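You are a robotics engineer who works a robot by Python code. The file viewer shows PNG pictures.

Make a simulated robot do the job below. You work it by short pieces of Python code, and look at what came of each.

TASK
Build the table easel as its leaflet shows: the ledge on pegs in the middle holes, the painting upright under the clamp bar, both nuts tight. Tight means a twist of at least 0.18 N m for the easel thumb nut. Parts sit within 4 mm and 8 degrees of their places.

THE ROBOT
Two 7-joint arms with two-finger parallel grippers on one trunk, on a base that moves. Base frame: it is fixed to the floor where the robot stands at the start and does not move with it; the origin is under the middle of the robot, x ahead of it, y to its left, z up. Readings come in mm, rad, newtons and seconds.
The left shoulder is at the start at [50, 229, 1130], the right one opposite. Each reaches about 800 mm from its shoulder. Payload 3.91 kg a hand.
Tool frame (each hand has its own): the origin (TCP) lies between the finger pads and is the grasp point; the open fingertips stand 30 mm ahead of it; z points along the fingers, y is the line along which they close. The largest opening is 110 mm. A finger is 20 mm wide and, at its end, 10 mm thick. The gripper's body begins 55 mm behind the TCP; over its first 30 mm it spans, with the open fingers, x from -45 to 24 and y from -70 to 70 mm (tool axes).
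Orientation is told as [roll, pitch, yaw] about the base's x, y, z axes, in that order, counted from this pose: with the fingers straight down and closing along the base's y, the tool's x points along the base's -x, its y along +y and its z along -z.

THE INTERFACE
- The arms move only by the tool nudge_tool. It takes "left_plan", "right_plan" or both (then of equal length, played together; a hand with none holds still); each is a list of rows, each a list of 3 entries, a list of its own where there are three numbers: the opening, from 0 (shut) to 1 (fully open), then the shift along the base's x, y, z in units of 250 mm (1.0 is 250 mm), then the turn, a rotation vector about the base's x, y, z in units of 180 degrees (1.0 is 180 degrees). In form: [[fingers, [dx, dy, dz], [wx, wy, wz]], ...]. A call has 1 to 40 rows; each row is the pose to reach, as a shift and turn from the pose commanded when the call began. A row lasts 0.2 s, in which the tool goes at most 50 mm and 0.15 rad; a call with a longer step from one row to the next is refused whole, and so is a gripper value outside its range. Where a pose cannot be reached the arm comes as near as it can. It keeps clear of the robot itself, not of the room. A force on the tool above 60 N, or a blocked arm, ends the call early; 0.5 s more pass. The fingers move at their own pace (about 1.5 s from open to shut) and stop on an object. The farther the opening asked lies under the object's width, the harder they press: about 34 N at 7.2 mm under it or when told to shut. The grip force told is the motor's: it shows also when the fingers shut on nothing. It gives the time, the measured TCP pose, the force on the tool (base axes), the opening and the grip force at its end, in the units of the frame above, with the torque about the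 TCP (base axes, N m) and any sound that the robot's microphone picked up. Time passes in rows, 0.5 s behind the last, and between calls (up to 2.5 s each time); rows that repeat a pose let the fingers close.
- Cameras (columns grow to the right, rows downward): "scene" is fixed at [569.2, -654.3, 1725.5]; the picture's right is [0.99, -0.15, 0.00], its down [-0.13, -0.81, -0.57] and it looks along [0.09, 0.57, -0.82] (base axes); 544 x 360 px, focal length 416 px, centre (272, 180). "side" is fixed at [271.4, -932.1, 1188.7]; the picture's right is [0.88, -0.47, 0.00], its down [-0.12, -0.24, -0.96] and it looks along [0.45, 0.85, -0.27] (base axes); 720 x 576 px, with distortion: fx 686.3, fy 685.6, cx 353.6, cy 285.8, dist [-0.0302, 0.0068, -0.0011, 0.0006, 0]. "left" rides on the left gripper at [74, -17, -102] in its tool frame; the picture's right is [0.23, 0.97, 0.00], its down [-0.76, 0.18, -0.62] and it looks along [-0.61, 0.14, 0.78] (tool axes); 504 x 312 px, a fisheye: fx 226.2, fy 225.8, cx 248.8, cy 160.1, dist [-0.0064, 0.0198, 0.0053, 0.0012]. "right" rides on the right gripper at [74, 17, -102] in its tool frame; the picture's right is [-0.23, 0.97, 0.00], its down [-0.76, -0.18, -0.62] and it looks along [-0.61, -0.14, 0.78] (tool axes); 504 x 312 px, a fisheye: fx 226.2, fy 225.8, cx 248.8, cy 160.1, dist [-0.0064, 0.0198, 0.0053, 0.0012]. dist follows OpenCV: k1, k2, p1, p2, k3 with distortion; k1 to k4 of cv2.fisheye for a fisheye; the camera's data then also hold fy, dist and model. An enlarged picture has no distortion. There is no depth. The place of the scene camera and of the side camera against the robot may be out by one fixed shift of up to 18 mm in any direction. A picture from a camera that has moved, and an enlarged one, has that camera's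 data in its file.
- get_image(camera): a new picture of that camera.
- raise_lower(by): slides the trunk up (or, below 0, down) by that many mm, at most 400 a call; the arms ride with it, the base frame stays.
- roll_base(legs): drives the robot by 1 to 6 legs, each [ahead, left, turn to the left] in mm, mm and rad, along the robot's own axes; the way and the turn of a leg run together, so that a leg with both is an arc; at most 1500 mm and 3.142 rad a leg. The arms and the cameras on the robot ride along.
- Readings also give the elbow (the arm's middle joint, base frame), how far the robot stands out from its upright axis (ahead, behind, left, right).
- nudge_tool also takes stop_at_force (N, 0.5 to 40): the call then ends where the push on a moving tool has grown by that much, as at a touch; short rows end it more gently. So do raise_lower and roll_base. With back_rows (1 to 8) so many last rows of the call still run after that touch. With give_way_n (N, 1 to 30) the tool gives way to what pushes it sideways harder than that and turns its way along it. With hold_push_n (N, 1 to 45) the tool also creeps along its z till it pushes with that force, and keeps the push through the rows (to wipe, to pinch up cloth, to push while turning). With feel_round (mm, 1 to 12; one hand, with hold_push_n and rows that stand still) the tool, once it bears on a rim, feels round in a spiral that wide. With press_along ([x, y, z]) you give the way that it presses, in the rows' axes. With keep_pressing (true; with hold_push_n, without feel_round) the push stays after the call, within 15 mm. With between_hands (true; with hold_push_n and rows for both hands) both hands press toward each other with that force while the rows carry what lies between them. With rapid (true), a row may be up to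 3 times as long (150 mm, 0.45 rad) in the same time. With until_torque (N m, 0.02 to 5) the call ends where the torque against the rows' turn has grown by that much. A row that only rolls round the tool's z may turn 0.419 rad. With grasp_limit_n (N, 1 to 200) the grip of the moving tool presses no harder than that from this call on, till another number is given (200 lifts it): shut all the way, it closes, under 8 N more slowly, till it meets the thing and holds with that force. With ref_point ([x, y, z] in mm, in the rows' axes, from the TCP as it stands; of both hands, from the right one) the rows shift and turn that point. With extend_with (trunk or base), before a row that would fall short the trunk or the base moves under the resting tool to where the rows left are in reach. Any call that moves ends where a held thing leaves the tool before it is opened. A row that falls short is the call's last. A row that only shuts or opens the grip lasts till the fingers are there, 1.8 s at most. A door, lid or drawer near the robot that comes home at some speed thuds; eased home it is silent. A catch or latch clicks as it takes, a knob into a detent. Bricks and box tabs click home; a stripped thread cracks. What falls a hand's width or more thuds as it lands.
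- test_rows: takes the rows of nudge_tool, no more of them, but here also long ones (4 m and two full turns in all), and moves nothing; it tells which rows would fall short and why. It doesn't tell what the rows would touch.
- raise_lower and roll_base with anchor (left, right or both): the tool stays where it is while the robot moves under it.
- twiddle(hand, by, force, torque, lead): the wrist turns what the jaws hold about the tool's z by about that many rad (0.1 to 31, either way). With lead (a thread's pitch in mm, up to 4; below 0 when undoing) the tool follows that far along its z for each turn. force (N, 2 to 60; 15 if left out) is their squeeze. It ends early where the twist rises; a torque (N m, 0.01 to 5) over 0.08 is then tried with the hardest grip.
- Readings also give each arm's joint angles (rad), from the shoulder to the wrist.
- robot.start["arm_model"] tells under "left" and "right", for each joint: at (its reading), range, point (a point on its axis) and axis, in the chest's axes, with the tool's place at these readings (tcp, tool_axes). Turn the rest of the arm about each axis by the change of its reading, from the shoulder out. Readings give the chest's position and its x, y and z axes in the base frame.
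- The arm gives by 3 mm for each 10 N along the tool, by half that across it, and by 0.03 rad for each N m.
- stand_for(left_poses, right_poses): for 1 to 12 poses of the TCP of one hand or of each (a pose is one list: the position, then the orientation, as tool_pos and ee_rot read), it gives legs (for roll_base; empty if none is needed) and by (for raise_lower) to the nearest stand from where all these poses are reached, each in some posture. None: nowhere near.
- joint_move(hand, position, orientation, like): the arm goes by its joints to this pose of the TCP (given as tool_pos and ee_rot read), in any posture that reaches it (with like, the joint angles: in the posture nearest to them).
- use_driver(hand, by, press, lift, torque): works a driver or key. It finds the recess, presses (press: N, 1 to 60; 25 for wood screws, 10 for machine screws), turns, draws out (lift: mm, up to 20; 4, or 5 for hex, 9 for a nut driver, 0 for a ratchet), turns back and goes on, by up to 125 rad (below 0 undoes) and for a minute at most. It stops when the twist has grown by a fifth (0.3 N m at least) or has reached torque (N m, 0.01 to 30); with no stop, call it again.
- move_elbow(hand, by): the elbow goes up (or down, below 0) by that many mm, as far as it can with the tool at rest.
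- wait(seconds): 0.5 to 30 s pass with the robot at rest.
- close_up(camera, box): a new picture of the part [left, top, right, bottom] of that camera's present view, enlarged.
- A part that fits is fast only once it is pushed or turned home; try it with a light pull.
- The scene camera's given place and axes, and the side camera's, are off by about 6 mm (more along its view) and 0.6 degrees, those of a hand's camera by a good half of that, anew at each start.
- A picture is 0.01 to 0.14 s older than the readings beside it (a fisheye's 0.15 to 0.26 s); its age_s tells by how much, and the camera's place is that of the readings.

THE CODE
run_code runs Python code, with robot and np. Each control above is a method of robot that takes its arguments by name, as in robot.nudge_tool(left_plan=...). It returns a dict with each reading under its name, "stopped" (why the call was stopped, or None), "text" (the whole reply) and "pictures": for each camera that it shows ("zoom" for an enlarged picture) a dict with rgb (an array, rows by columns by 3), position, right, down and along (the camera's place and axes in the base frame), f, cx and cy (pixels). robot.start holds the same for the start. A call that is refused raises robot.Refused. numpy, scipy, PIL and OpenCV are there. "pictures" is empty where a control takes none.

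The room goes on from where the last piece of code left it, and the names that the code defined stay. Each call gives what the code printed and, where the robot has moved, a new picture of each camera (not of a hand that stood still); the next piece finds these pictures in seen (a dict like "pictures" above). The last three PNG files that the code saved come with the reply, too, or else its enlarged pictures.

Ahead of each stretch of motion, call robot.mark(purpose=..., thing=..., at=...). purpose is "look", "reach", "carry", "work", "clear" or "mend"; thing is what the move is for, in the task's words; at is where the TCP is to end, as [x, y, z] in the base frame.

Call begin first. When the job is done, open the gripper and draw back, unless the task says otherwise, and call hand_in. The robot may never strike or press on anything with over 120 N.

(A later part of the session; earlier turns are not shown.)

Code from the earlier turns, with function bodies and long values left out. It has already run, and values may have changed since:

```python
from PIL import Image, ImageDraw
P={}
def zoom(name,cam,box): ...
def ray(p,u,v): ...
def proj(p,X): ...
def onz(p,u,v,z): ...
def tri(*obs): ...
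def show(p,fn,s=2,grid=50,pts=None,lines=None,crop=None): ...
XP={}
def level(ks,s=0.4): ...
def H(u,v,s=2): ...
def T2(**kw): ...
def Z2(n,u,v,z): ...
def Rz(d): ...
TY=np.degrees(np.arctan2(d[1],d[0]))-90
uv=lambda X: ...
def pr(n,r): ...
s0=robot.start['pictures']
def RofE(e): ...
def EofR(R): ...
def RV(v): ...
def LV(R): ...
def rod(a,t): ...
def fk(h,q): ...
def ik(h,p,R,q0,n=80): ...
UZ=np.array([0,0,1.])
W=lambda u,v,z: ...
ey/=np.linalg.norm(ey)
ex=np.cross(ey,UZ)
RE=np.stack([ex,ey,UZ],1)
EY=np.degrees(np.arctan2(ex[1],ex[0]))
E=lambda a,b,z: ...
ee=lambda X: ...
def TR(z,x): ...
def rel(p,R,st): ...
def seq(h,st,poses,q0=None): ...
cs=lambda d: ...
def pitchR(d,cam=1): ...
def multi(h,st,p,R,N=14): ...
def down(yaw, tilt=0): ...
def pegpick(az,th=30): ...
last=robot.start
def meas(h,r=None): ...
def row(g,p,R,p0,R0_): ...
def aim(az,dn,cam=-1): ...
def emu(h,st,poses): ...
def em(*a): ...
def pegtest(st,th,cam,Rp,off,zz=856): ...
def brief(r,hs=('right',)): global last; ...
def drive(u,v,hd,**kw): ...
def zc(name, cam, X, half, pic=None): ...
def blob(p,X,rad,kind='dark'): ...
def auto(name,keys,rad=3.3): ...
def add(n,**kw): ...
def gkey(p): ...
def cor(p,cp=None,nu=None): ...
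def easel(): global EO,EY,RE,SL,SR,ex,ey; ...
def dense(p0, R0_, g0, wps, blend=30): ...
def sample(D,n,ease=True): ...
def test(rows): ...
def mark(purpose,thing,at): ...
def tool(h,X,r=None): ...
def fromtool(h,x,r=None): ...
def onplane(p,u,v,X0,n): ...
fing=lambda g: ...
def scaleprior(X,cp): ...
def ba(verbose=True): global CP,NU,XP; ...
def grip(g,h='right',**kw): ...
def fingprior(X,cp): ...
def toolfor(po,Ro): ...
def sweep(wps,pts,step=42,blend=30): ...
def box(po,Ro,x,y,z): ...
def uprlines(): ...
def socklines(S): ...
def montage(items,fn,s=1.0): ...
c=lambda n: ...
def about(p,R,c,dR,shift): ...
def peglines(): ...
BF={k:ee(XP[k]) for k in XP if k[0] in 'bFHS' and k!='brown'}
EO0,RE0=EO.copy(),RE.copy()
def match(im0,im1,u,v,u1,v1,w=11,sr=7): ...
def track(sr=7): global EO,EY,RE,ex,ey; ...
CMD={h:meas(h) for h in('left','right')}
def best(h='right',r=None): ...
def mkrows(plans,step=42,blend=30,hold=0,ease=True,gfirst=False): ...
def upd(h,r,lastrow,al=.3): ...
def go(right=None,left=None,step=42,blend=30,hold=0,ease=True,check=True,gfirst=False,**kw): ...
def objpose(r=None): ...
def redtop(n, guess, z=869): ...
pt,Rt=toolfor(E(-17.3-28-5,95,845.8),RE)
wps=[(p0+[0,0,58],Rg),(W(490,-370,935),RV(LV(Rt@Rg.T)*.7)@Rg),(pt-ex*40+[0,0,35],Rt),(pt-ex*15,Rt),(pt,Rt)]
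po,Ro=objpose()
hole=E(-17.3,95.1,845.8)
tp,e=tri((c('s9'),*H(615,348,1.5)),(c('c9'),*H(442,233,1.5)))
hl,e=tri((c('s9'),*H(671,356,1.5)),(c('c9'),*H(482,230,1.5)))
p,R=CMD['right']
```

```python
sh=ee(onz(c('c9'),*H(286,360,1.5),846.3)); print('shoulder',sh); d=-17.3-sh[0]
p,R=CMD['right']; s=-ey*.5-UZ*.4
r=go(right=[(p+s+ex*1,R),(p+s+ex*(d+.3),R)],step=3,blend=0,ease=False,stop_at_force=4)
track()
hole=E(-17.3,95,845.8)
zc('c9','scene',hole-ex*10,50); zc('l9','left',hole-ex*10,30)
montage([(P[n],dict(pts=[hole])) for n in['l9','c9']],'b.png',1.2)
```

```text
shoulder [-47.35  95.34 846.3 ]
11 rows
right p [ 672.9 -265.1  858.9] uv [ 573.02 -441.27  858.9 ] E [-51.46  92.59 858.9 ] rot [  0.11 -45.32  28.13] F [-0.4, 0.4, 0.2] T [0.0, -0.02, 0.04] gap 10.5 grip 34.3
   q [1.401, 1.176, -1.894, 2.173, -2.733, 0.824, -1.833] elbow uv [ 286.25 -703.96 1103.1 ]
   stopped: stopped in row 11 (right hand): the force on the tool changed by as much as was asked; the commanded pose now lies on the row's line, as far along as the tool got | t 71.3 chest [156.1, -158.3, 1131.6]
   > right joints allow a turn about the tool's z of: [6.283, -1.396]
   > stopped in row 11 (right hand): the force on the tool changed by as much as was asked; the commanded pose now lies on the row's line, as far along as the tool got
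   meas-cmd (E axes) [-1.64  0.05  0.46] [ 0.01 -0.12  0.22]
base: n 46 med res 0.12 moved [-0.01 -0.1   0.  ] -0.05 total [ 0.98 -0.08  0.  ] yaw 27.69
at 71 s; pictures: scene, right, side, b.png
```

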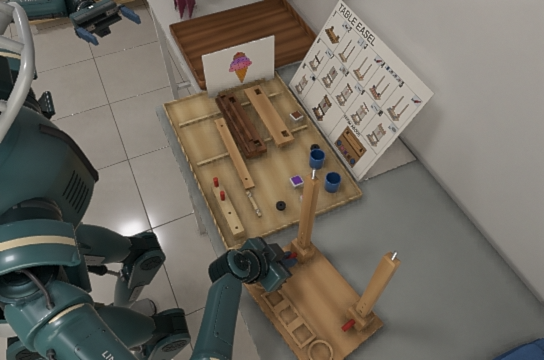

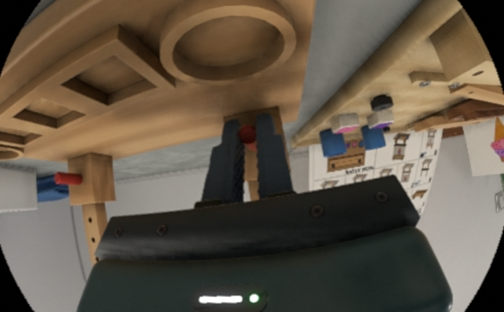

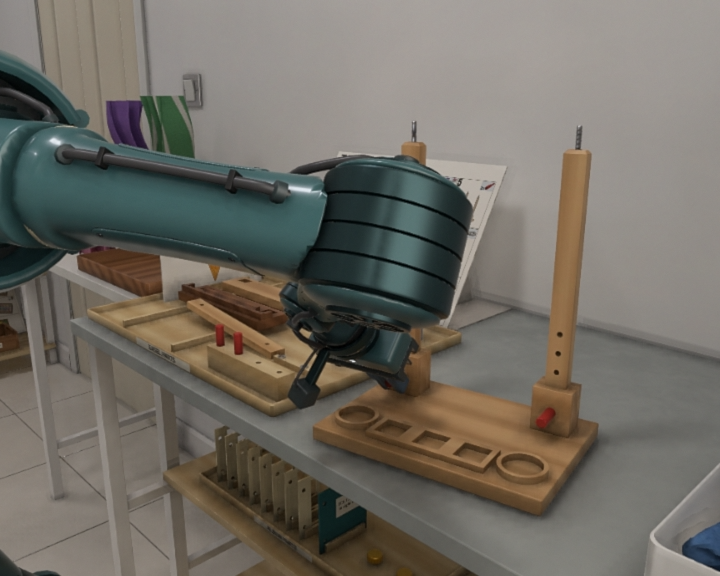

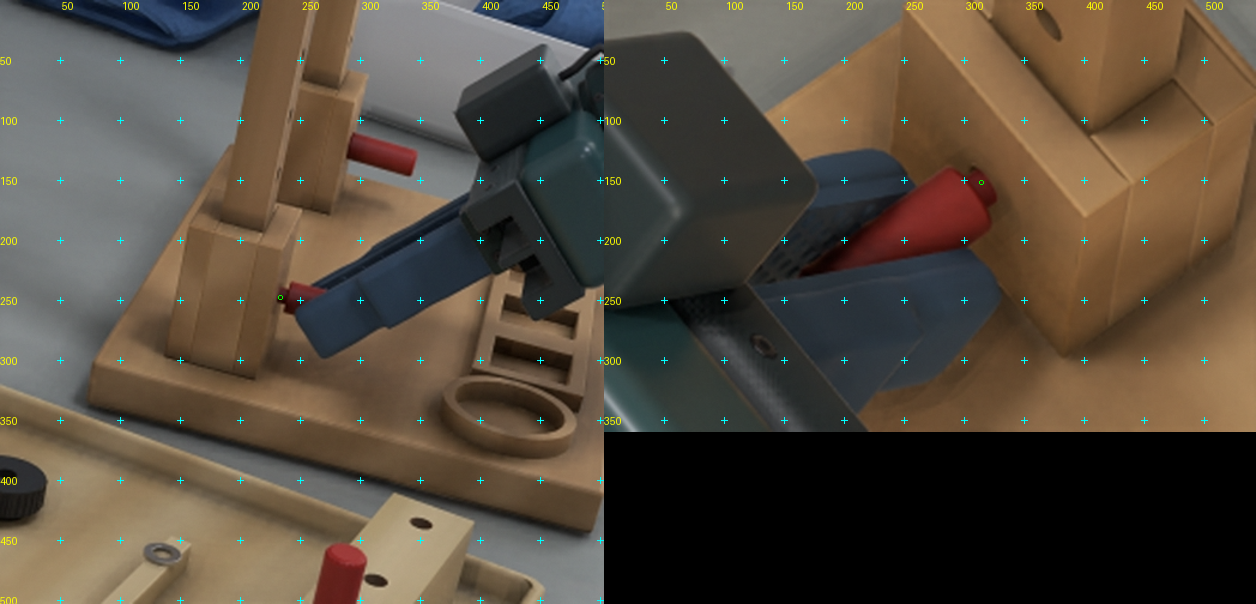

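```python
p,R=CMD['right']; s=ey*.7
r=go(right=[(p+s+ex*.7,R),(p+s+ex*3.6,R)],step=1.2,blend=0,ease=False,stop_at_force=5,hold=1)
track()
hole=E(-17.3,95,845.8)
zc('c9','scene',hole-ex*10,50); zc('l9','left',hole-ex*10,30)
montage([(P[n],dict(pts=[hole])) for n in['l9','c9']],'b.png',1.2)
```

```text
5 rows
right p [ 675.2 -263.1  859.9] uv [ 575.79 -439.99  859.9 ] E [-48.56  93.35 859.9 ] rot [  0.   -45.26  28.02] F [-0.8, -0.9, 1.1] T [0.01, -0.01, 0.01] gap 10.5 grip 34.7
   q [1.401, 1.166, -1.89, 2.162, -2.724, 0.824, -1.834] elbow uv [ 288.08 -701.57 1103.4 ]
   stopped: None | t 72.4 chest [156.1, -158.4, 1131.6]
   > right joints allow a turn about the tool's z of: [6.283, -1.571]
   meas-cmd (E axes) [-0.49 -0.18  0.35] [ 0.02  0.08 -0.17]
base: n 46 med res 0.14 moved [ 0.   -0.01  0.  ] -0.0 total [ 0.98 -0.09  0.  ] yaw 27.69
at 72 s; pictures: scene, side, b.png
```

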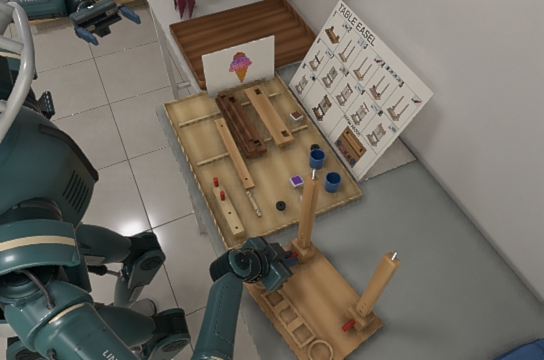

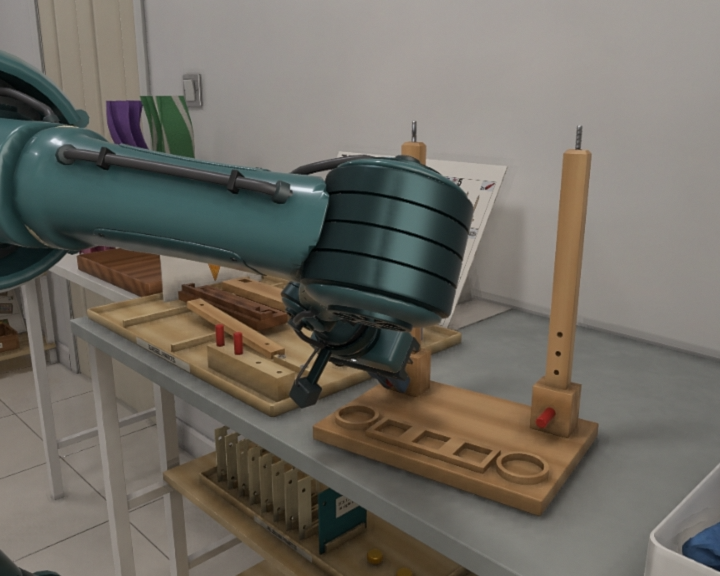

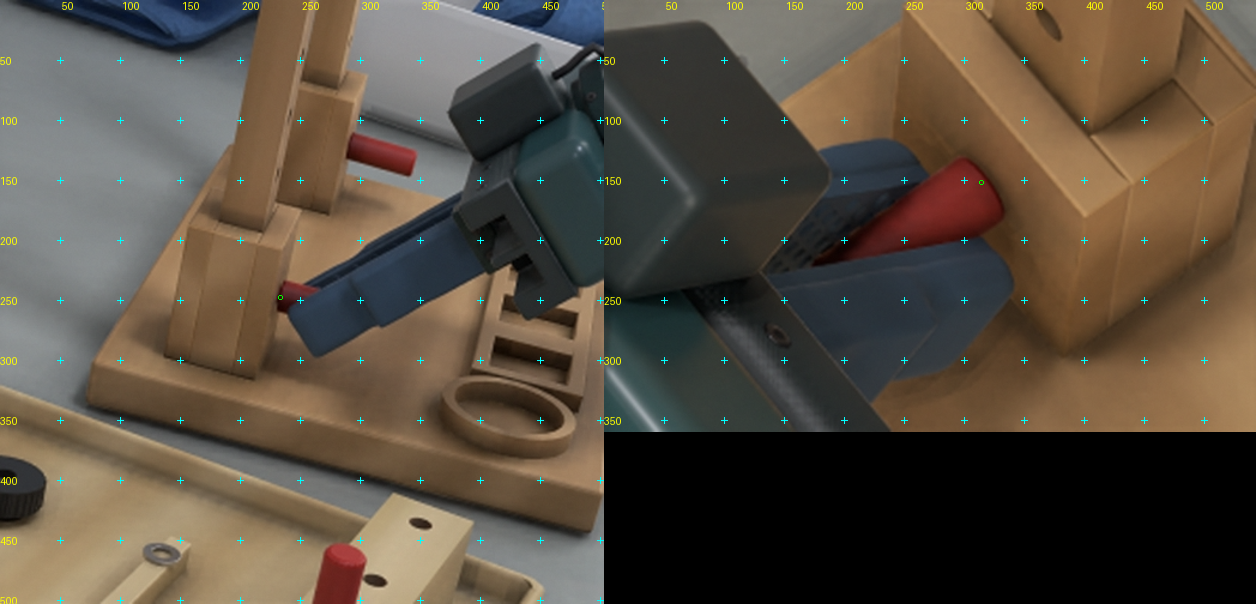

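```python
p,R=CMD['right']
mark('clear','peg',W(520,-330,1000))
grip(.22)
Rd=down(TY-90)
go(right=[(p-R[:,2]*45,R,.22),(W(520,-400,960),RV(LV(Rd@R.T)*.4)@R,.3),(W(540,-310,1000),Rd,.38)],blend=40,hold=1)
def emu(st,poses,show_=True):
    p0,Rr=CMD['right']; ch=np.array(last['chest position']); A=np.array(last['chest axes']).T; rows=[]
    for p,R in poses:
        p1,R1=rel(p,R,st); rows.append(row(1,ch+A@p1,A@R1,p0,Rr))
    try: t=robot.test_rows(right_plan=rows)['text'].split('\n')[0]
    except robot.Refused as e: t='REF '+str(e)
    return t.replace('hand would fall short:','').replace('(1 is at the shoulder)','').split('; another')[0].split('; with ext')[0][:130]
De=down(EY-90)
for st in [(235,-40,16,0),(220,-60,24,0),(215,-10,24,0)]:
    print(st)
    print(' brown',emu(st,[(W(816,-24,920),Rd),(W(816,-24,845),Rd),(W(816,-24,920),Rd),(W(560,-300,930),Rd),(E(-115,-48,900),De),(E(-115,-48,857),De)]))
    print(' cups',emu(st,[(W(788,-200,860),Rd),(W(788,-285,860),Rd),(W(560,-300,930),Rd),(E(-115,97,872),De),(E(-115,-97,872),De)]))
    for th,cam,b,vv in [(45,-1,95,-174),(45,-1,-95,-219),(35,1,-95,-219),(45,1,-95,-219),(45,1,95,-174)]:
        Rp=down(TY-90,th) if cam<0 else pegpick(TY-90,th); pp=W(509,vv+cam*13,872)
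        print(' peg',th,cam,b,emu(st,[(pp+[0,0,60],Rp),(pp,Rp),(pp+[0,0,60],Rp),(E(-115,b,960),pitchR(th,cam)),(E(-75,b,926),pitchR(th,cam)),(E(-38,b,926),pitchR(th,cam))]))
    print(' ledge',emu(st,[(W(650,10,920),Rd),(W(650,10,840),Rd),(W(600,-200,1150),Rd),(E(-14,0,1195),De),(E(-14,0,940),De)]))
    print(' clamp',emu(st,[(W(740,10,920),Rd),(W(740,10,840),Rd)]))
    print(' paint',emu(st,[(W(720,168,1050),down(TY)),(W(720,168,965),down(TY)),(W(600,-200,1150),down(TY-45)),(E(-14,0,1130),De)]))
```

```text
right p [ 675.2 -263.1  859.9] uv [ 575.79 -439.99  859.9 ] E [-48.56  93.36 859.9 ] rot [  0.   -45.26  28.02] F [0.4, 0.4, 0.7] T [-0.03, -0.01, 0.0] gap 24.1 grip 0.1
   q [1.401, 1.166, -1.892, 2.162, -2.724, 0.824, -1.834] elbow uv [ 288.08 -701.57 1103.4 ]
   stopped: None | t 73.0 chest [156.1, -158.4, 1131.6]
   > right joints allow a turn about the tool's z of: [6.283, -1.571]
18 rows
right p [ 604.2 -146.7  998.8] uv [ 539.84 -308.46  998.8 ] E [-57.35 229.42 998.8 ] rot [ -0.34  -0.06 -73.91] F [-0.3, -0.5, -0.7] T [0.02, 0.01, -0.04] gap 41.2 grip 0.0
   q [1.618, 0.593, -1.443, 1.817, -1.491, 1.712, -0.344] elbow uv [ 420.5 -584.6 1145.7]
   stopped: None | t 77.2 chest [156.1, -158.4, 1131.7]
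   > right joints allow a turn about the tool's z of: [3.316, -2.618]
   meas-cmd (E axes) [ 0.25  0.55 -0.49] [0.02 0.28 0.03]
(235, -40, 16, 0)
 brown every row is in reach
 cups every row is in reach
 peg 45 -1 95 right  row 4, 5 (row 4: joint 4 at its end ; short by 198.0 mm and 1.693 rad
 peg 45 -1 -95 right  row 4, 5, 6 (row 4: joint 7 at its end ; short by 84.0 mm and 0.454 rad
 peg 35 1 -95 right  row 4 (row 4: joint 4 at its end ; short by 359.0 mm and 1.658 rad
 peg 45 1 -95 right  row 4 (row 4: joint 4 at its end ; short by 320.0 mm and 1.484 rad
 peg 45 1 95 right  row 4, 5, 6 (row 4: joint 4 at its end ; short by 202.0 mm and 1.396 rad
 ledge every row is in reach
 clamp every row is in reach
 paint right  row 1, 2 (row 1: joint 2 at its end ; short by 45.0 mm and 0.209 rad
(220, -60, 24, 0)
 brown every row is in reach
 cups every row is in reach
 peg 45 -1 95 right  row 1, 3, 4, 5, 6 (row 1: joint 4 at its end ; short by 7.0 mm and 0.035 rad
 peg 45 -1 -95 right  row 4, 5, 6 (row 4: joint 7 at its end ; short by 85.0 mm and 0.471 rad
 peg 35 1 -95 right  row 4, 5, 6 (row 4: joint 4 at its end ; short by 378.0 mm and 1.745 rad
 peg 45 1 -95 right  row 4, 5 (row 4: joint 4 at its end ; short by 351.0 mm and 1.623 rad
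 peg 45 1 95 right  row 4, 5, 6 (row 4: joint 4 at its end ; short by 213.0 mm and 1.466 rad
 ledge right  row 4, 5 (row 4: joint 1, 6 at its end ; short by 76.0 mm and 0.052 rad
 clamp every row is in reach
 paint right  row 1, 2, 4 (row 1: joint 2 at its end ; short by 25.0 mm and 0.122 rad
(215, -10, 24, 0)
 brown every row is in reach
 cups every row is in reach
 peg 45 -1 95 right  row 4, 5 (row 4: joint 4 at its end ; short by 177.0 mm and 1.501 rad
 peg 45 -1 -95 right  row 4, 5, 6 (row 4: joint 7 at its end ; short by 104.0 mm and 0.576 rad
 peg 35 1 -95 right  row 4, 5 (row 4: joint 4 at its end ; short by 398.0 mm and 1.833 rad
 peg 45 1 -95 right  row 4 (row 4: joint 4 at its end ; short by 370.0 mm and 1.728 rad
 peg 45 1 95 right  row 4, 5, 6 (row 4: joint 4 at its end ; short by 229.0 mm and 1.588 rad
 ledge right  row 4, 5 (row 4: joint 1, 6 at its end ; short by 119.0 mm and 0.07 rad
 clamp every row is in reach
 paint right  row 4 (row 4: joint 1, 6 at its end ; short by 82.0 mm and 0.157 rad
at 77 s; pictures: scene, right, side
```

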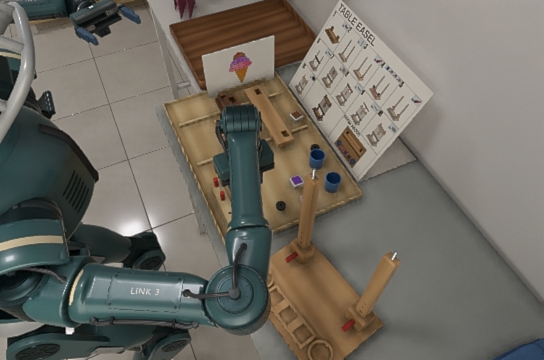

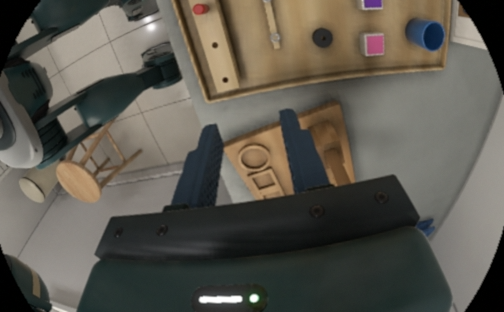

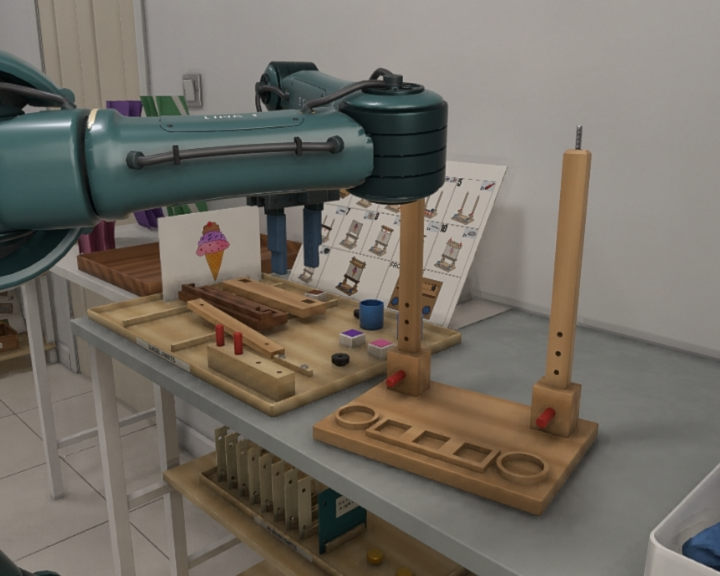

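```python
print('leg foot',uv(Z2('rt2',15,185,0)),uv(Z2('cf',635,322,0)),'other leg',uv(Z2('rt2',915,258,0)))
sl=cor(s0['left']); ss=cor(s0['side'])
# vases: bases stand on the side table
for n,q in [('yellow base',(58,245)),('pink base',(98,252)),('purple base',(146,228)),('green',(190,215)),('table corner',(8,243))]:
    print(n,[uv(onz(ss,*q,z)).round() for z in(800,)])
for n,q in [('yellow top',(55,146)),('pink top',(100,150))]:
    o,d=ray(ss,*q); print(n,[uv(o+d*t).round() for t in(1500,1650,1800)])
for q in [(485,235),(470,225),(445,215),(490,170),(478,135)]: print(q,[uv(onz(sl,*q,z)).round() for z in(800,950,1080)])
pr('leaflet top right',tri((ss,507,166),(cor(s0['scene']),433,93)))
pr('leaflet top left',tri((ss,338,152),(cor(s0['scene']),338,0)))
pr('leaflet bot right',tri((ss,452,331),(cor(s0['scene']),359,181)))
pr('leaflet bot left',tri((ss,288,281),(cor(s0['scene']),288,84)))
print('tray back corner',uv(T2(cp=(1032,352),sb=(715,62))[0]))
for n,pts in [('ringL',[(229,285),(351,285),(290,227),(290,345)]),('ringLin',[(240,285),(338,285),(290,237),(290,335)]),('ringRin',[(545,688),(655,688),(598,627)])]:
    print(n,[RE0.T@(Z2('cb',*q,826)-EO0) for q in pts])
print({k:BF[k] for k in BF if k[0]=='F'})
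```

```text
leg foot [487.47 180.76   0.  ] [482.36 183.26  -0.  ] other leg [1132.69 1181.43    0.  ]
yellow base [array([673., 849., 800.])]
pink base [array([714., 694., 800.])]
purple base [array([956., 906., 800.])]
green [array([1170., 1013.,  800.])]
table corner [array([585., 969., 800.])]
yellow top [array([ 539.,  437., 1085.]), array([ 592.,  577., 1075.]), array([ 645.,  717., 1065.])]
pink top [array([ 616.,  405., 1075.]), array([ 677.,  542., 1064.]), array([ 737.,  679., 1053.])]
(485, 235) [array([1415., 1429.,  800.]), array([1028.,  862.,  950.]), array([ 692.,  371., 1080.])]
(470, 225) [array([1216., 1075.,  800.]), array([909., 651., 950.]), array([ 643.,  283., 1080.])]
(445, 215) [array([1066.,  764.,  800.]), array([820., 465., 950.]), array([ 606.,  206., 1080.])]
(490, 170) [array([840., 865., 800.]), array([684., 525., 950.]), array([ 550.,  231., 1080.])]
(478, 135) [array([693., 659., 800.]), array([597., 403., 950.]), array([ 513.,  180., 1080.])]
leaflet top right [1009.34 -299.37 1065.58] [1.2, 1.2]
leaflet top left [1003.45  115.02 1065.06] [0.8, 0.8]
leaflet bot right [ 867.53 -302.43  806.18] [4.2, 4.2]
leaflet bot left [861.47 117.92 810.22] [2.3, 2.3]
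tray back corner [ 843.95 -340.99  816.35]
ringL [array([-130.18,  115.21,  826.  ]), array([-88.95,  84.35, 826.  ]), array([-94.15, 120.88, 826.  ]), array([-125.  ,   78.65,  826.  ])]
ringLin [array([-126.46,  112.43,  826.  ]), array([-93.34,  87.64, 826.  ]), array([-96.85, 117.2 , 826.  ]), array([-122.47,   82.13,  826.  ])]
ringRin [array([-126.88,  -88.3 ,  826.  ]), array([ -93.38, -113.42,  826.  ]), array([-96.16, -83.49, 826.  ])]
{'F1bl': array([-99.  ,  63.72, 826.1 ]), 'F1br': array([-98.91,  32.37, 826.09]), 'F1fl': array([-130.55,   63.41,  825.79]), 'F2bl': array([-99.16,  15.78, 826.15]), 'F2br': array([-99.02, -15.54, 826.08]), 'F2fl': array([-130.44,   15.41,  826.24]), 'F3bl': array([-98.94, -31.94, 826.02]), 'F3br': array([-98.93, -63.47, 826.11]), 'F3fl': array([-130.55,  -32.32,  826.35]), 'F3fr': array([-130.57,  -64.36,  826.17])}
at 77 s; pictures: none, as the robot has not moved
```

```python
def segd(a,b,c_,d):
    t=np.linspace(0,1,40)[:,None]; X=a+(b-a)*t; v=d-c_; s=np.clip((X-c_)@v/(v@v),0,1)[:,None]; return np.linalg.norm(X-c_-s*v,axis=1).min()
def elbow(sh,wr,sw):
    d=wr-sh;L=np.linalg.norm(d);d/=L;a=(310.6**2-300.7**2+L*L)/(2*L);h=np.sqrt(max(0,310.6**2-a*a))
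    r=np.cross(d,UZ);r/=np.linalg.norm(r);u_=np.cross(r,d);c_,s_=cs(sw); return sh+a*d+h*(c_*r+s_*u_),L
def shoulder(st=None):
    if st is None: return np.array(last['chest position'])+np.array(last['chest axes']).T@[50,-229,0]
    return W(st[0],st[1],1130+st[3])+Rz(st[2])@[50,-229,0]
OBST=lambda:[(E(0,95,870),E(0,95,1155),14),(E(0,-95,870),E(0,-95,1155),14)]
def clear(p,R,st=None,sw=0):
    sh=shoulder(st);wr=p-R[:,2]*190;el,L=elbow(sh,wr,sw)
    return round(min(min(segd(el,wr,a,b)-38-r,segd(el,el+1e-3,a,b)-60-r,segd(sh,el,a,b)-50-r) for a,b,r in OBST())),round(L)
for st in [(225,40,18,0),(230,80,18,0),(215,40,24,0)]:
    print(st,uv(shoulder(st)).round())
    for n,p,R in [('brown',W(816,-24,846),Rd),('purple',W(709,-236,845),Rd),('pink',W(709,-298,845),Rd),('cup1',W(788,-200,860),Rd),('cup2',W(788,-285,860),Rd),('cup2 up',W(788,-285,930),Rd),('via',W(600,-270,930),Rd),('ringL',E(-110,100,872),De),('ringR',E(-110,-100,872),De)]:
        print('  ',n,[clear(p,R,st,sw) for sw in(0,30)])
```

```text
(225, 40, 18, 0) [ 283. -187. 1130.]
   brown [(143, 566), (159, 566)]
   purple [(43, 440), (46, 440)]
   pink [(20, 451), (22, 451)]
   cup1 [(36, 512), (43, 512)]
   cup2 [(21, 521), (30, 521)]
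   cup2 up [(18, 515), (35, 515)]
   via [(77, 328), (83, 328)]
   ringL [(58, 354), (58, 354)]
   ringR [(58, 534), (58, 534)]
(230, 80, 18, 0) [ 288. -147. 1130.]
   brown [(144, 551), (163, 551)]
   purple [(61, 441), (64, 441)]
   pink [(34, 458), (37, 458)]
   cup1 [(56, 510), (62, 510)]
   cup2 [(40, 525), (48, 525)]
   cup2 up [(37, 519), (51, 519)]
   via [(89, 336), (93, 336)]
   ringL [(58, 381), (58, 381)]
   ringR [(58, 566), (58, 566)]
(215, 40, 24, 0) [ 296. -180. 1130.]
   brown [(129, 551), (148, 551)]
   purple [(42, 427), (43, 427)]
   pink [(19, 440), (21, 440)]
   cup1 [(29, 499), (36, 499)]
   cup2 [(18, 509), (26, 509)]
   cup2 up [(15, 503), (33, 503)]
   via [(78, 317), (83, 317)]
   ringL [(58, 351), (58, 351)]
   ringR [(58, 534), (58, 534)]
at 77 s; pictures: none, as the robot has not moved
```

```python
def after_drive():
    for h in CMD: CMD[h]=best(h)
mark('reach','brown paint pan',W(816,-24,846))
r=drive(228,75,18); after_drive(); print(uv(shoulder()))
pb=W(816.5,-24,885)
r=go(right=[(pb+[0,0,40],Rd,.36),(pb,Rd,.36)],blend=40,hold=3)
if r:
    zc('r10','right',XP['brown'],45); show(c('r10'),'a.png',2,pts=[XP['brown']])
```

```text
right p [636.4 110.8 999. ] uv [642.17 -69.99 999.  ] E [ 90.81 442.47 999.  ] rot [ -0.17   0.   -71.91] F [-0.2, 0.6, -0.7] T [-0.03, 0.01, 0.0] gap 41.2 grip 0.1
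   q [1.618, 0.593, -1.443, 1.817, -1.491, 1.712, -0.344] elbow uv [ 534.07 -345.41 1148.  ]
left p [ 348.9  554.1 1100. ] uv [ 488.85  435.64 1100.  ] E [  42.21  968.6  1100.  ] rot [-179.68   82.1   -51.68] F [-0.5, -0.2, -0.3] T [0.0, -0.03, 0.03] gap 110.0 grip 0.1
   q [1.529, 1.997, -1.73, 1.878, 0.141, 1.365, -1.801] elbow uv [ 130.1   549.68 1134.  ]
   stopped: stopped in leg 1: the robot was blocked (the scanner: something stands in the base's way); the commanded pose is now the measured one | t 84.1 chest [188.4, 87.1, 1129.8]
   > stops so far: 1
   > stopped in leg 1: the robot was blocked (the scanner: something stands in the base's way); the commanded pose is now the measured one
[ 261.59 -196.05 1129.8 ]
10 rows
right p [791.1 203.1 885.3] uv [816.4 -24.2 885.3] E [270.68 452.32 885.3 ] rot [ -0.06  -0.17 -73.8 ] F [-0.1, -0.3, 0.5] T [-0.01, 0.02, -0.01] gap 39.1 grip 0.0
   q [1.463, 0.082, -1.545, 0.721, -1.656, 1.504, -0.902] elbow uv [ 568.01 -195.34 1098.3 ]
   stopped: None | t 86.1 chest [188.5, 87.0, 1129.8]
   > right joints allow a turn about the tool's z of: [3.84, -2.094]
   > stops so far: 1
   meas-cmd (E axes) [ 0.52 -0.28 -0.17] [-0.15  0.1   0.05]
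at 86 s; pictures: scene, right, left, side, a.png
```

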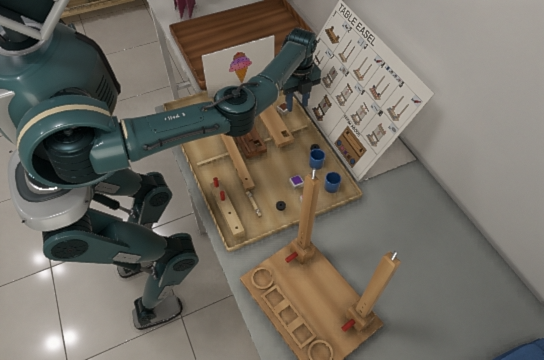

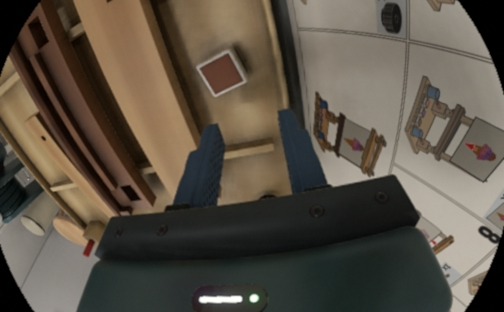

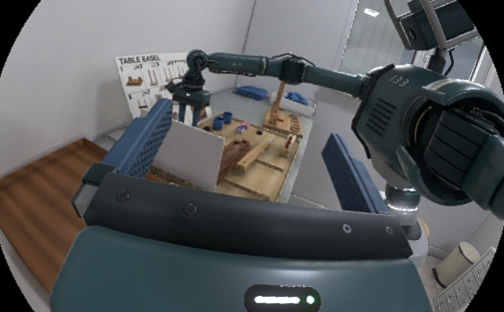

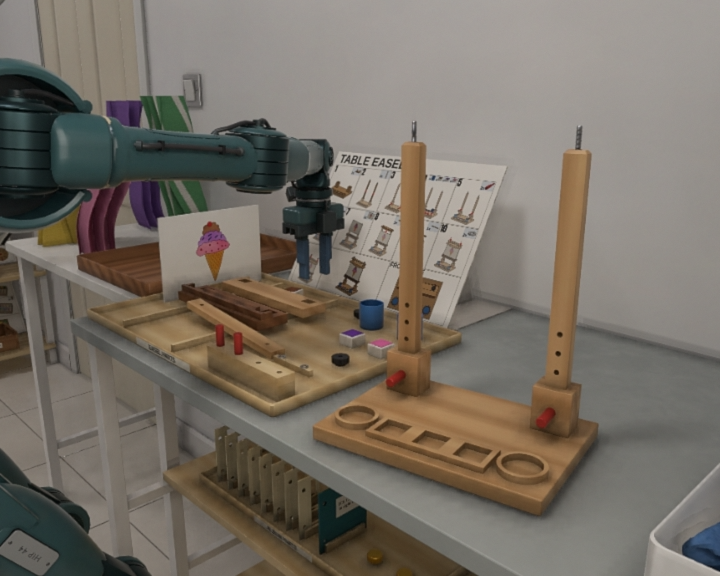

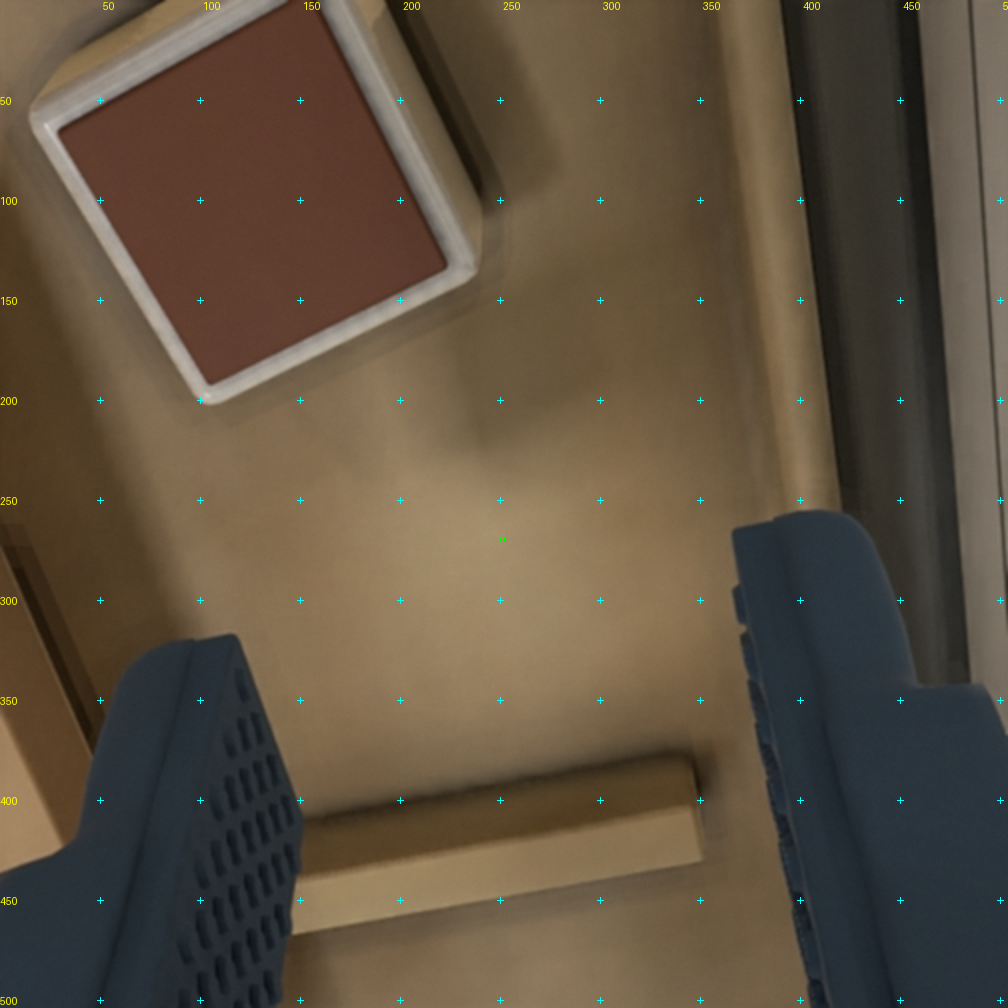

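```python
p,R=meas('right')
zc('a','side',p,100); zc('b','scene',p,120)
show(c('a'),'a.png',1.5,lines=fing(40),pts=list(XP.values())); show(c('b'),'b.png',2,lines=fing(40),pts=list(XP.values()))
zoom('r10w','right',[60,10,330,200])['cam']='right'; show(c('r10w'),'c.png',2,pts=list(XP.values()))
print(last['robot x, y, heading'])
```

```text
[190.0, 86.2, 0.311]
at 86 s; pictures: a.png, b.png, c.png
```

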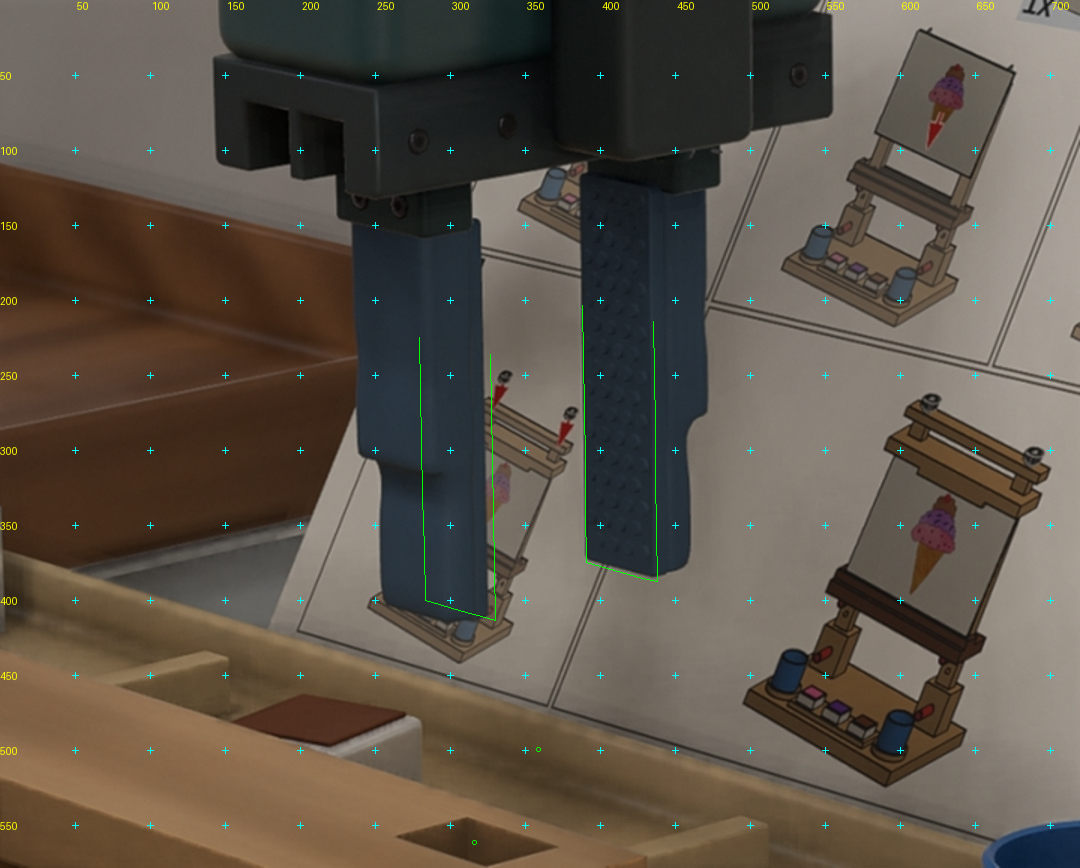

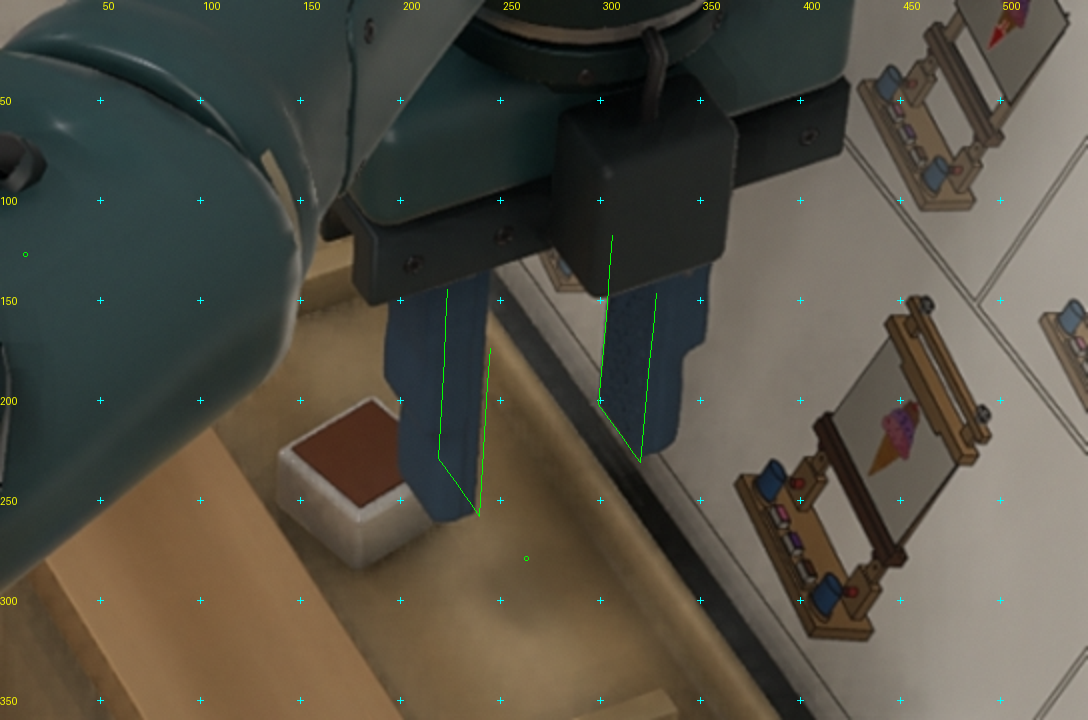

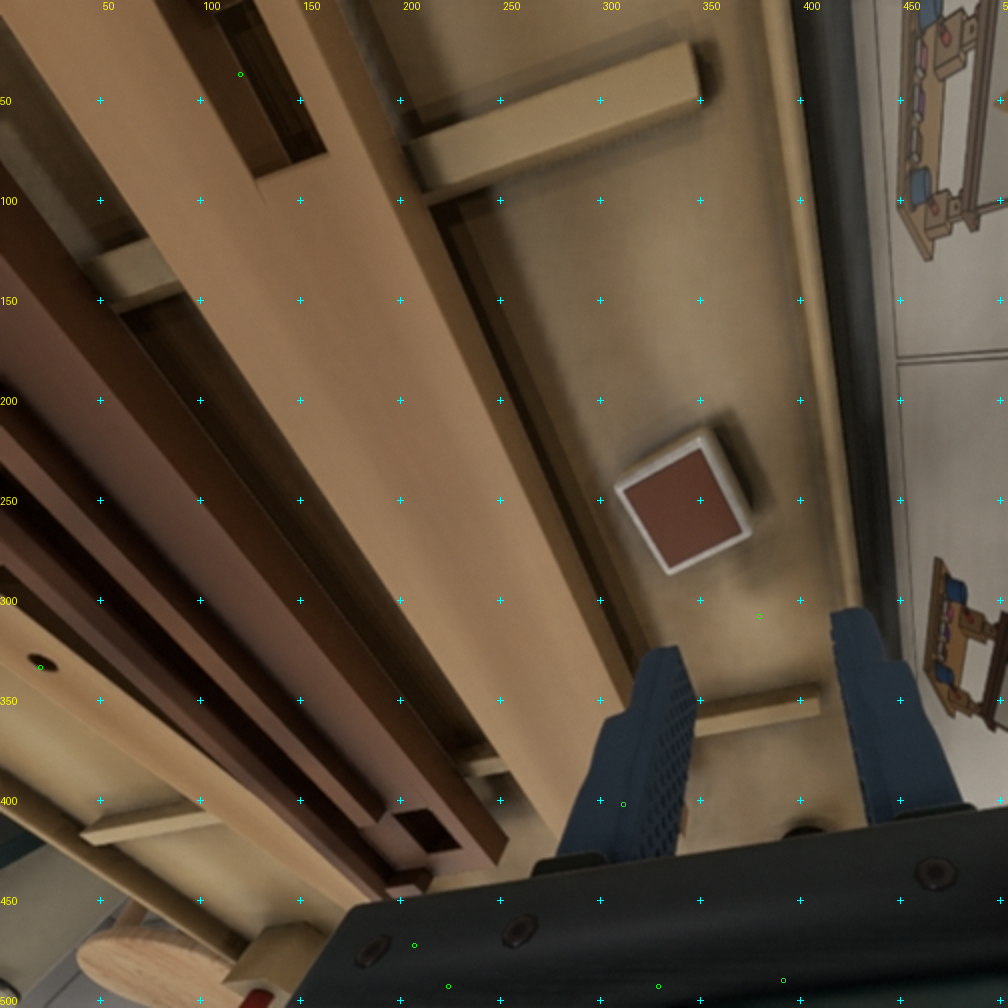

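```python
z=zoom('sp2','side',[190,280,440,430]); z['cam']='side'
a=np.array(P['sp']['rgb'],float); b=np.array(z['rgb'],float)
Image.fromarray(np.concatenate([a,b],1).astype(np.uint8)).save('a.png')
z=zoom('cp2','scene',[195,135,365,255]); z['cam']='scene'
Image.fromarray(np.concatenate([P['cp']['rgb'],z['rgb']],1).astype(np.uint8)).save('b.png')
gb=onz(c('r10w'),*H(683,510),824.6); print(uv(gb))
zc('r10','right',gb,30); show(c('r10'),'c.png',1.5)
track()
```

```text
[801.45  12.26 824.6 ]
base: n 58 med res 0.13 moved [-0.   -0.05  0.  ] -0.03 total [ 0.98 -0.15  0.  ] yaw 27.66
at 86 s; pictures: a.png, b.png, c.png
```

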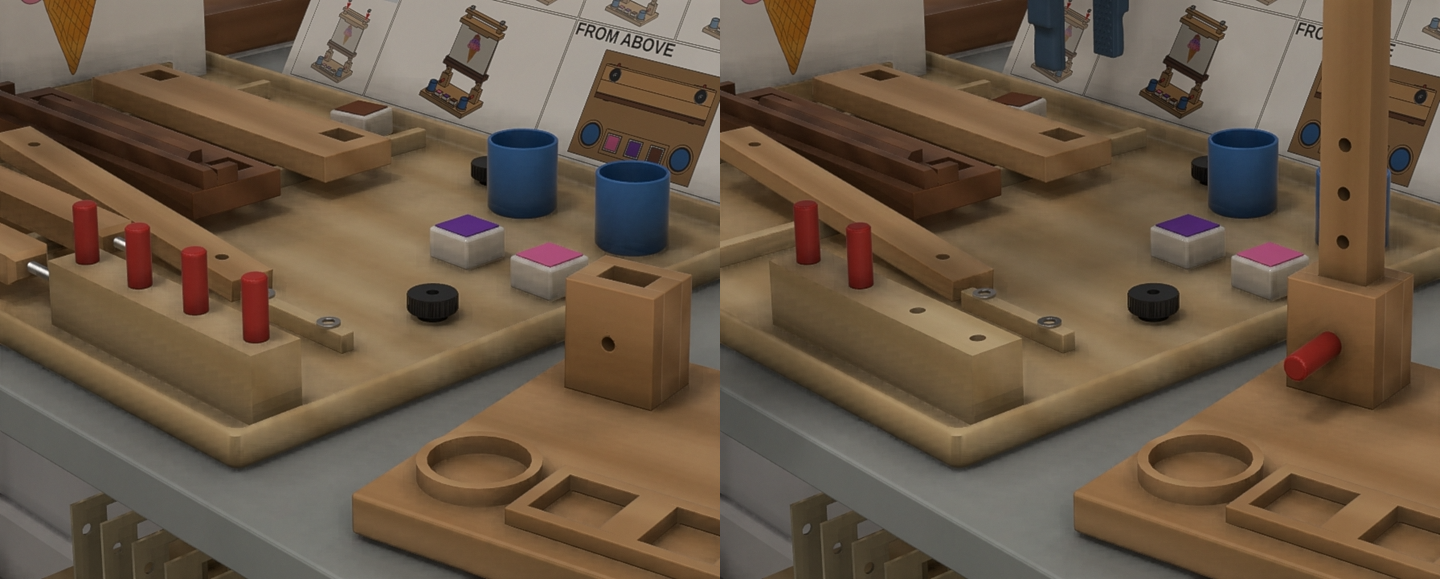

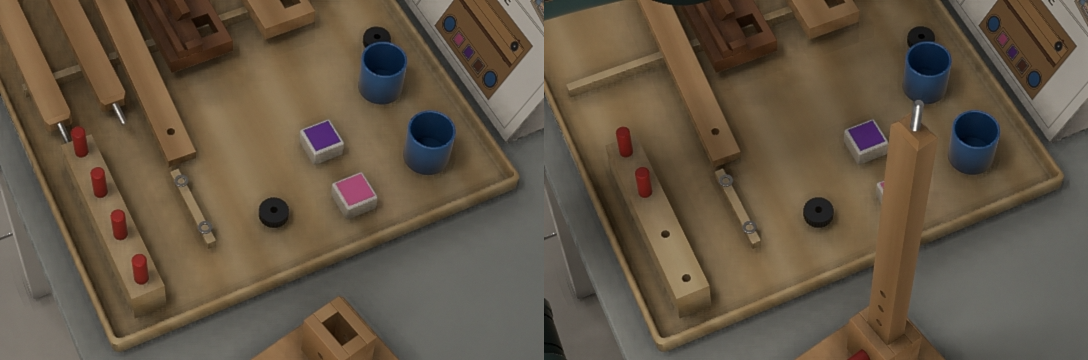

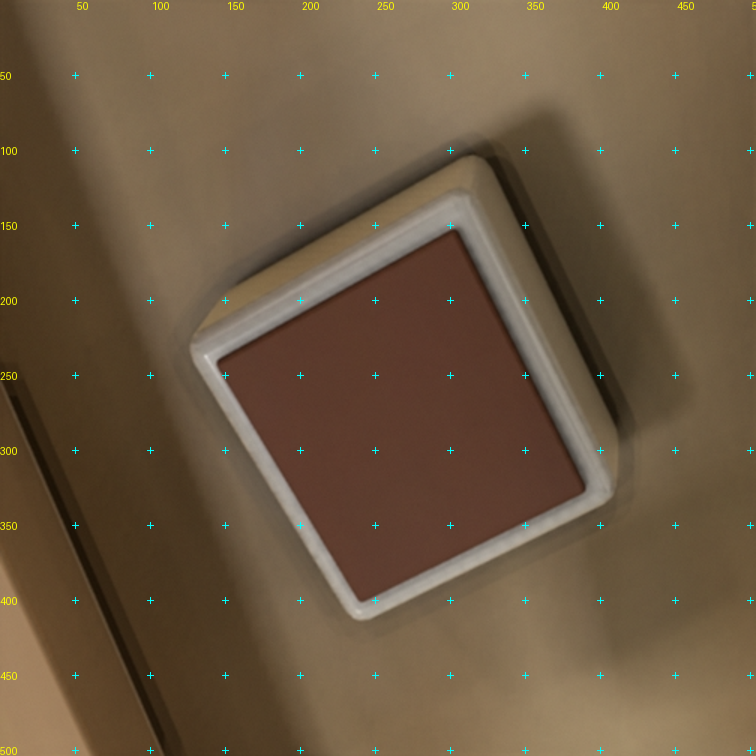

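```python
def quad(n,pts,z,s):
    C=np.array([onz(c(n),*H(*q,s),z) for q in pts]); m=C.mean(0); d=C-m
    a=np.angle(np.sum(np.exp(4j*np.arctan2(d[:,1],d[:,0])))*-1)/4
    print('centre',uv(m),'yaw',np.degrees(a).round(1),'sides',np.linalg.norm(C-np.roll(C,1,0),axis=1)); return m,np.degrees(a)
m,yw=quad('r10',[(217,361),(456,228),(586,489),(360,603)],824.6,1.5)
print('clamp back edge',[uv(onz(c('r10w'),*H(*q),834)) for q in [(560,555),(420,200)]])
print('outer',[uv(onz(c('r10'),*H(*q,1.5),822.5)) for q in[(285,500),(530,345),(490,558),(330,266)]])
Rb=down(yw-90); pb=m*[1,1,0]+[0,0,845]
mark('reach','brown paint pan',pb)
r=go(right=[(pb+[0,0,26],Rb,.325)],step=20,blend=0,hold=2)
zc('r10','right',m,35); show(c('r10'),'c.png',1.5,pts=[m])
```

```text
centre [801.64  11.64 824.6 ] yaw 29.2 sides [24.64 24.45 24.49 24.67]
clamp back edge [array([766.33,  10.79, 834.  ]), array([770.43,  83.28, 834.  ])]
outer [array([788.12,   7.21, 822.5 ]), array([814.3 ,  15.41, 822.5 ]), array([805.52,  -2.48, 822.5 ]), array([798.95,  25.6 , 822.5 ])]
8 rows
right p [768.4 233.  871.4] uv [802.88  10.83 871.4 ] E [264.26 489.52 871.4 ] rot [  0.06  -0.06 -61.02] F [0.1, 0.2, -0.5] T [-0.01, 0.02, -0.01] gap 35.7 grip 0.1
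   q [1.442, 0.03, -1.56, 0.747, -1.665, 1.478, -1.047] elbow uv [ 569.45 -176.29 1091.6 ]
   stopped: None | t 88.3 chest [188.4, 87.1, 1129.8]
   > right joints allow a turn about the tool's z of: [4.014, -1.92]
   > stops so far: 1
   meas-cmd (E axes) [ 0.89 -0.57  0.4 ] [-0.02 -0.12 -0.18]
at 88 s; pictures: scene, right, side, c.png
```

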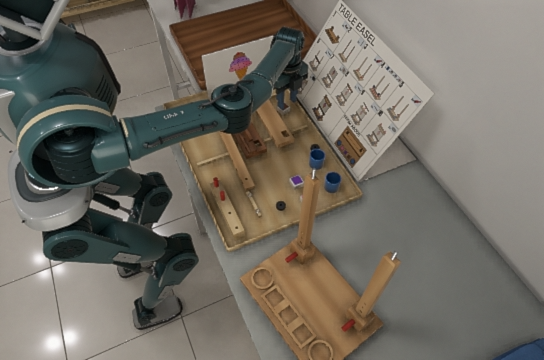

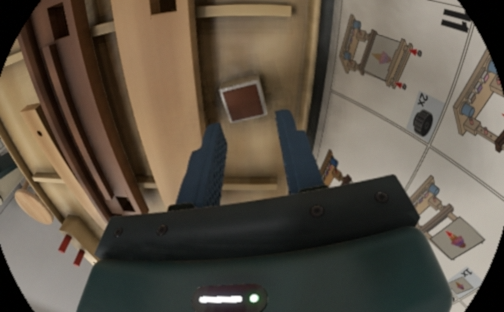

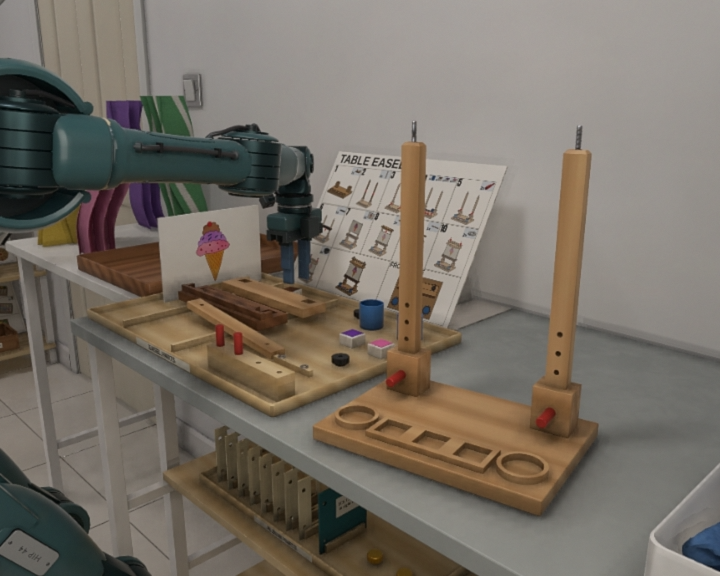

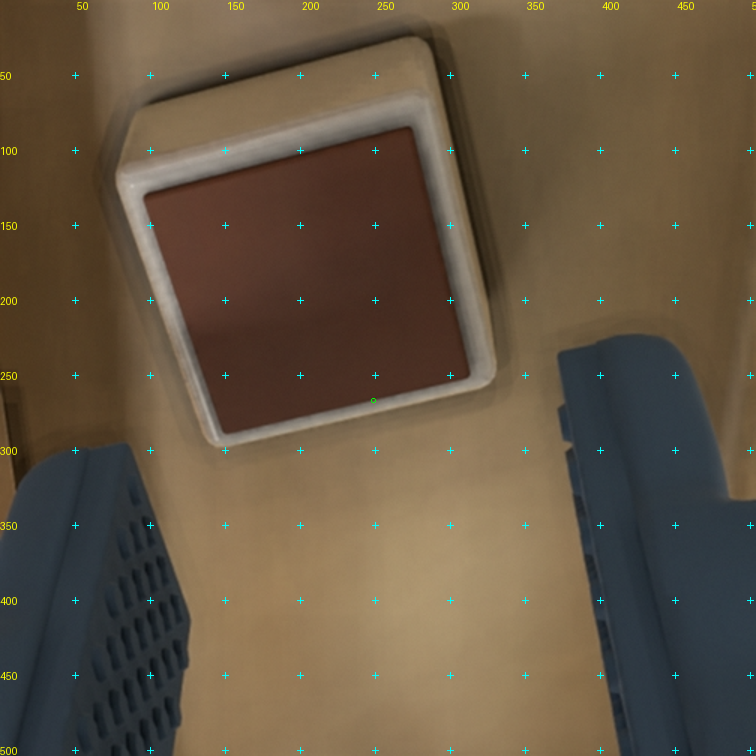

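```python
m1,yw1=quad('r10',[(144,196),(411,126),(470,376),(223,433)],824.6,1.5)
brief(robot.wait(seconds=1.0))
zc('r11','right',m1,35); zc('s11','side',m1,50)
montage([(P['r11'],dict(pts=[m1])),(P['s11'],dict(pts=[m1]))],'c.png',1.5)
```

```text
centre [795.85  23.13 824.6 ] yaw 30.4 sides [24.66 24.72 24.83 24.87]
right p [768.3 233.1 871.5] uv [802.81  10.95 871.5 ] E [264.22 489.65 871.5 ] rot [  0.06  -0.06 -61.02] F [-0.9, 0.1, 0.7] T [-0.01, 0.01, 0.0] gap 35.7 grip 0.1
   q [1.442, 0.03, -1.56, 0.747, -1.665, 1.478, -1.047] elbow uv [ 569.57 -176.95 1092.7 ]
   stopped: None | t 89.3 chest [188.4, 87.1, 1129.8]
   > stops so far: 1
at 89 s; pictures: scene, side, c.png
```

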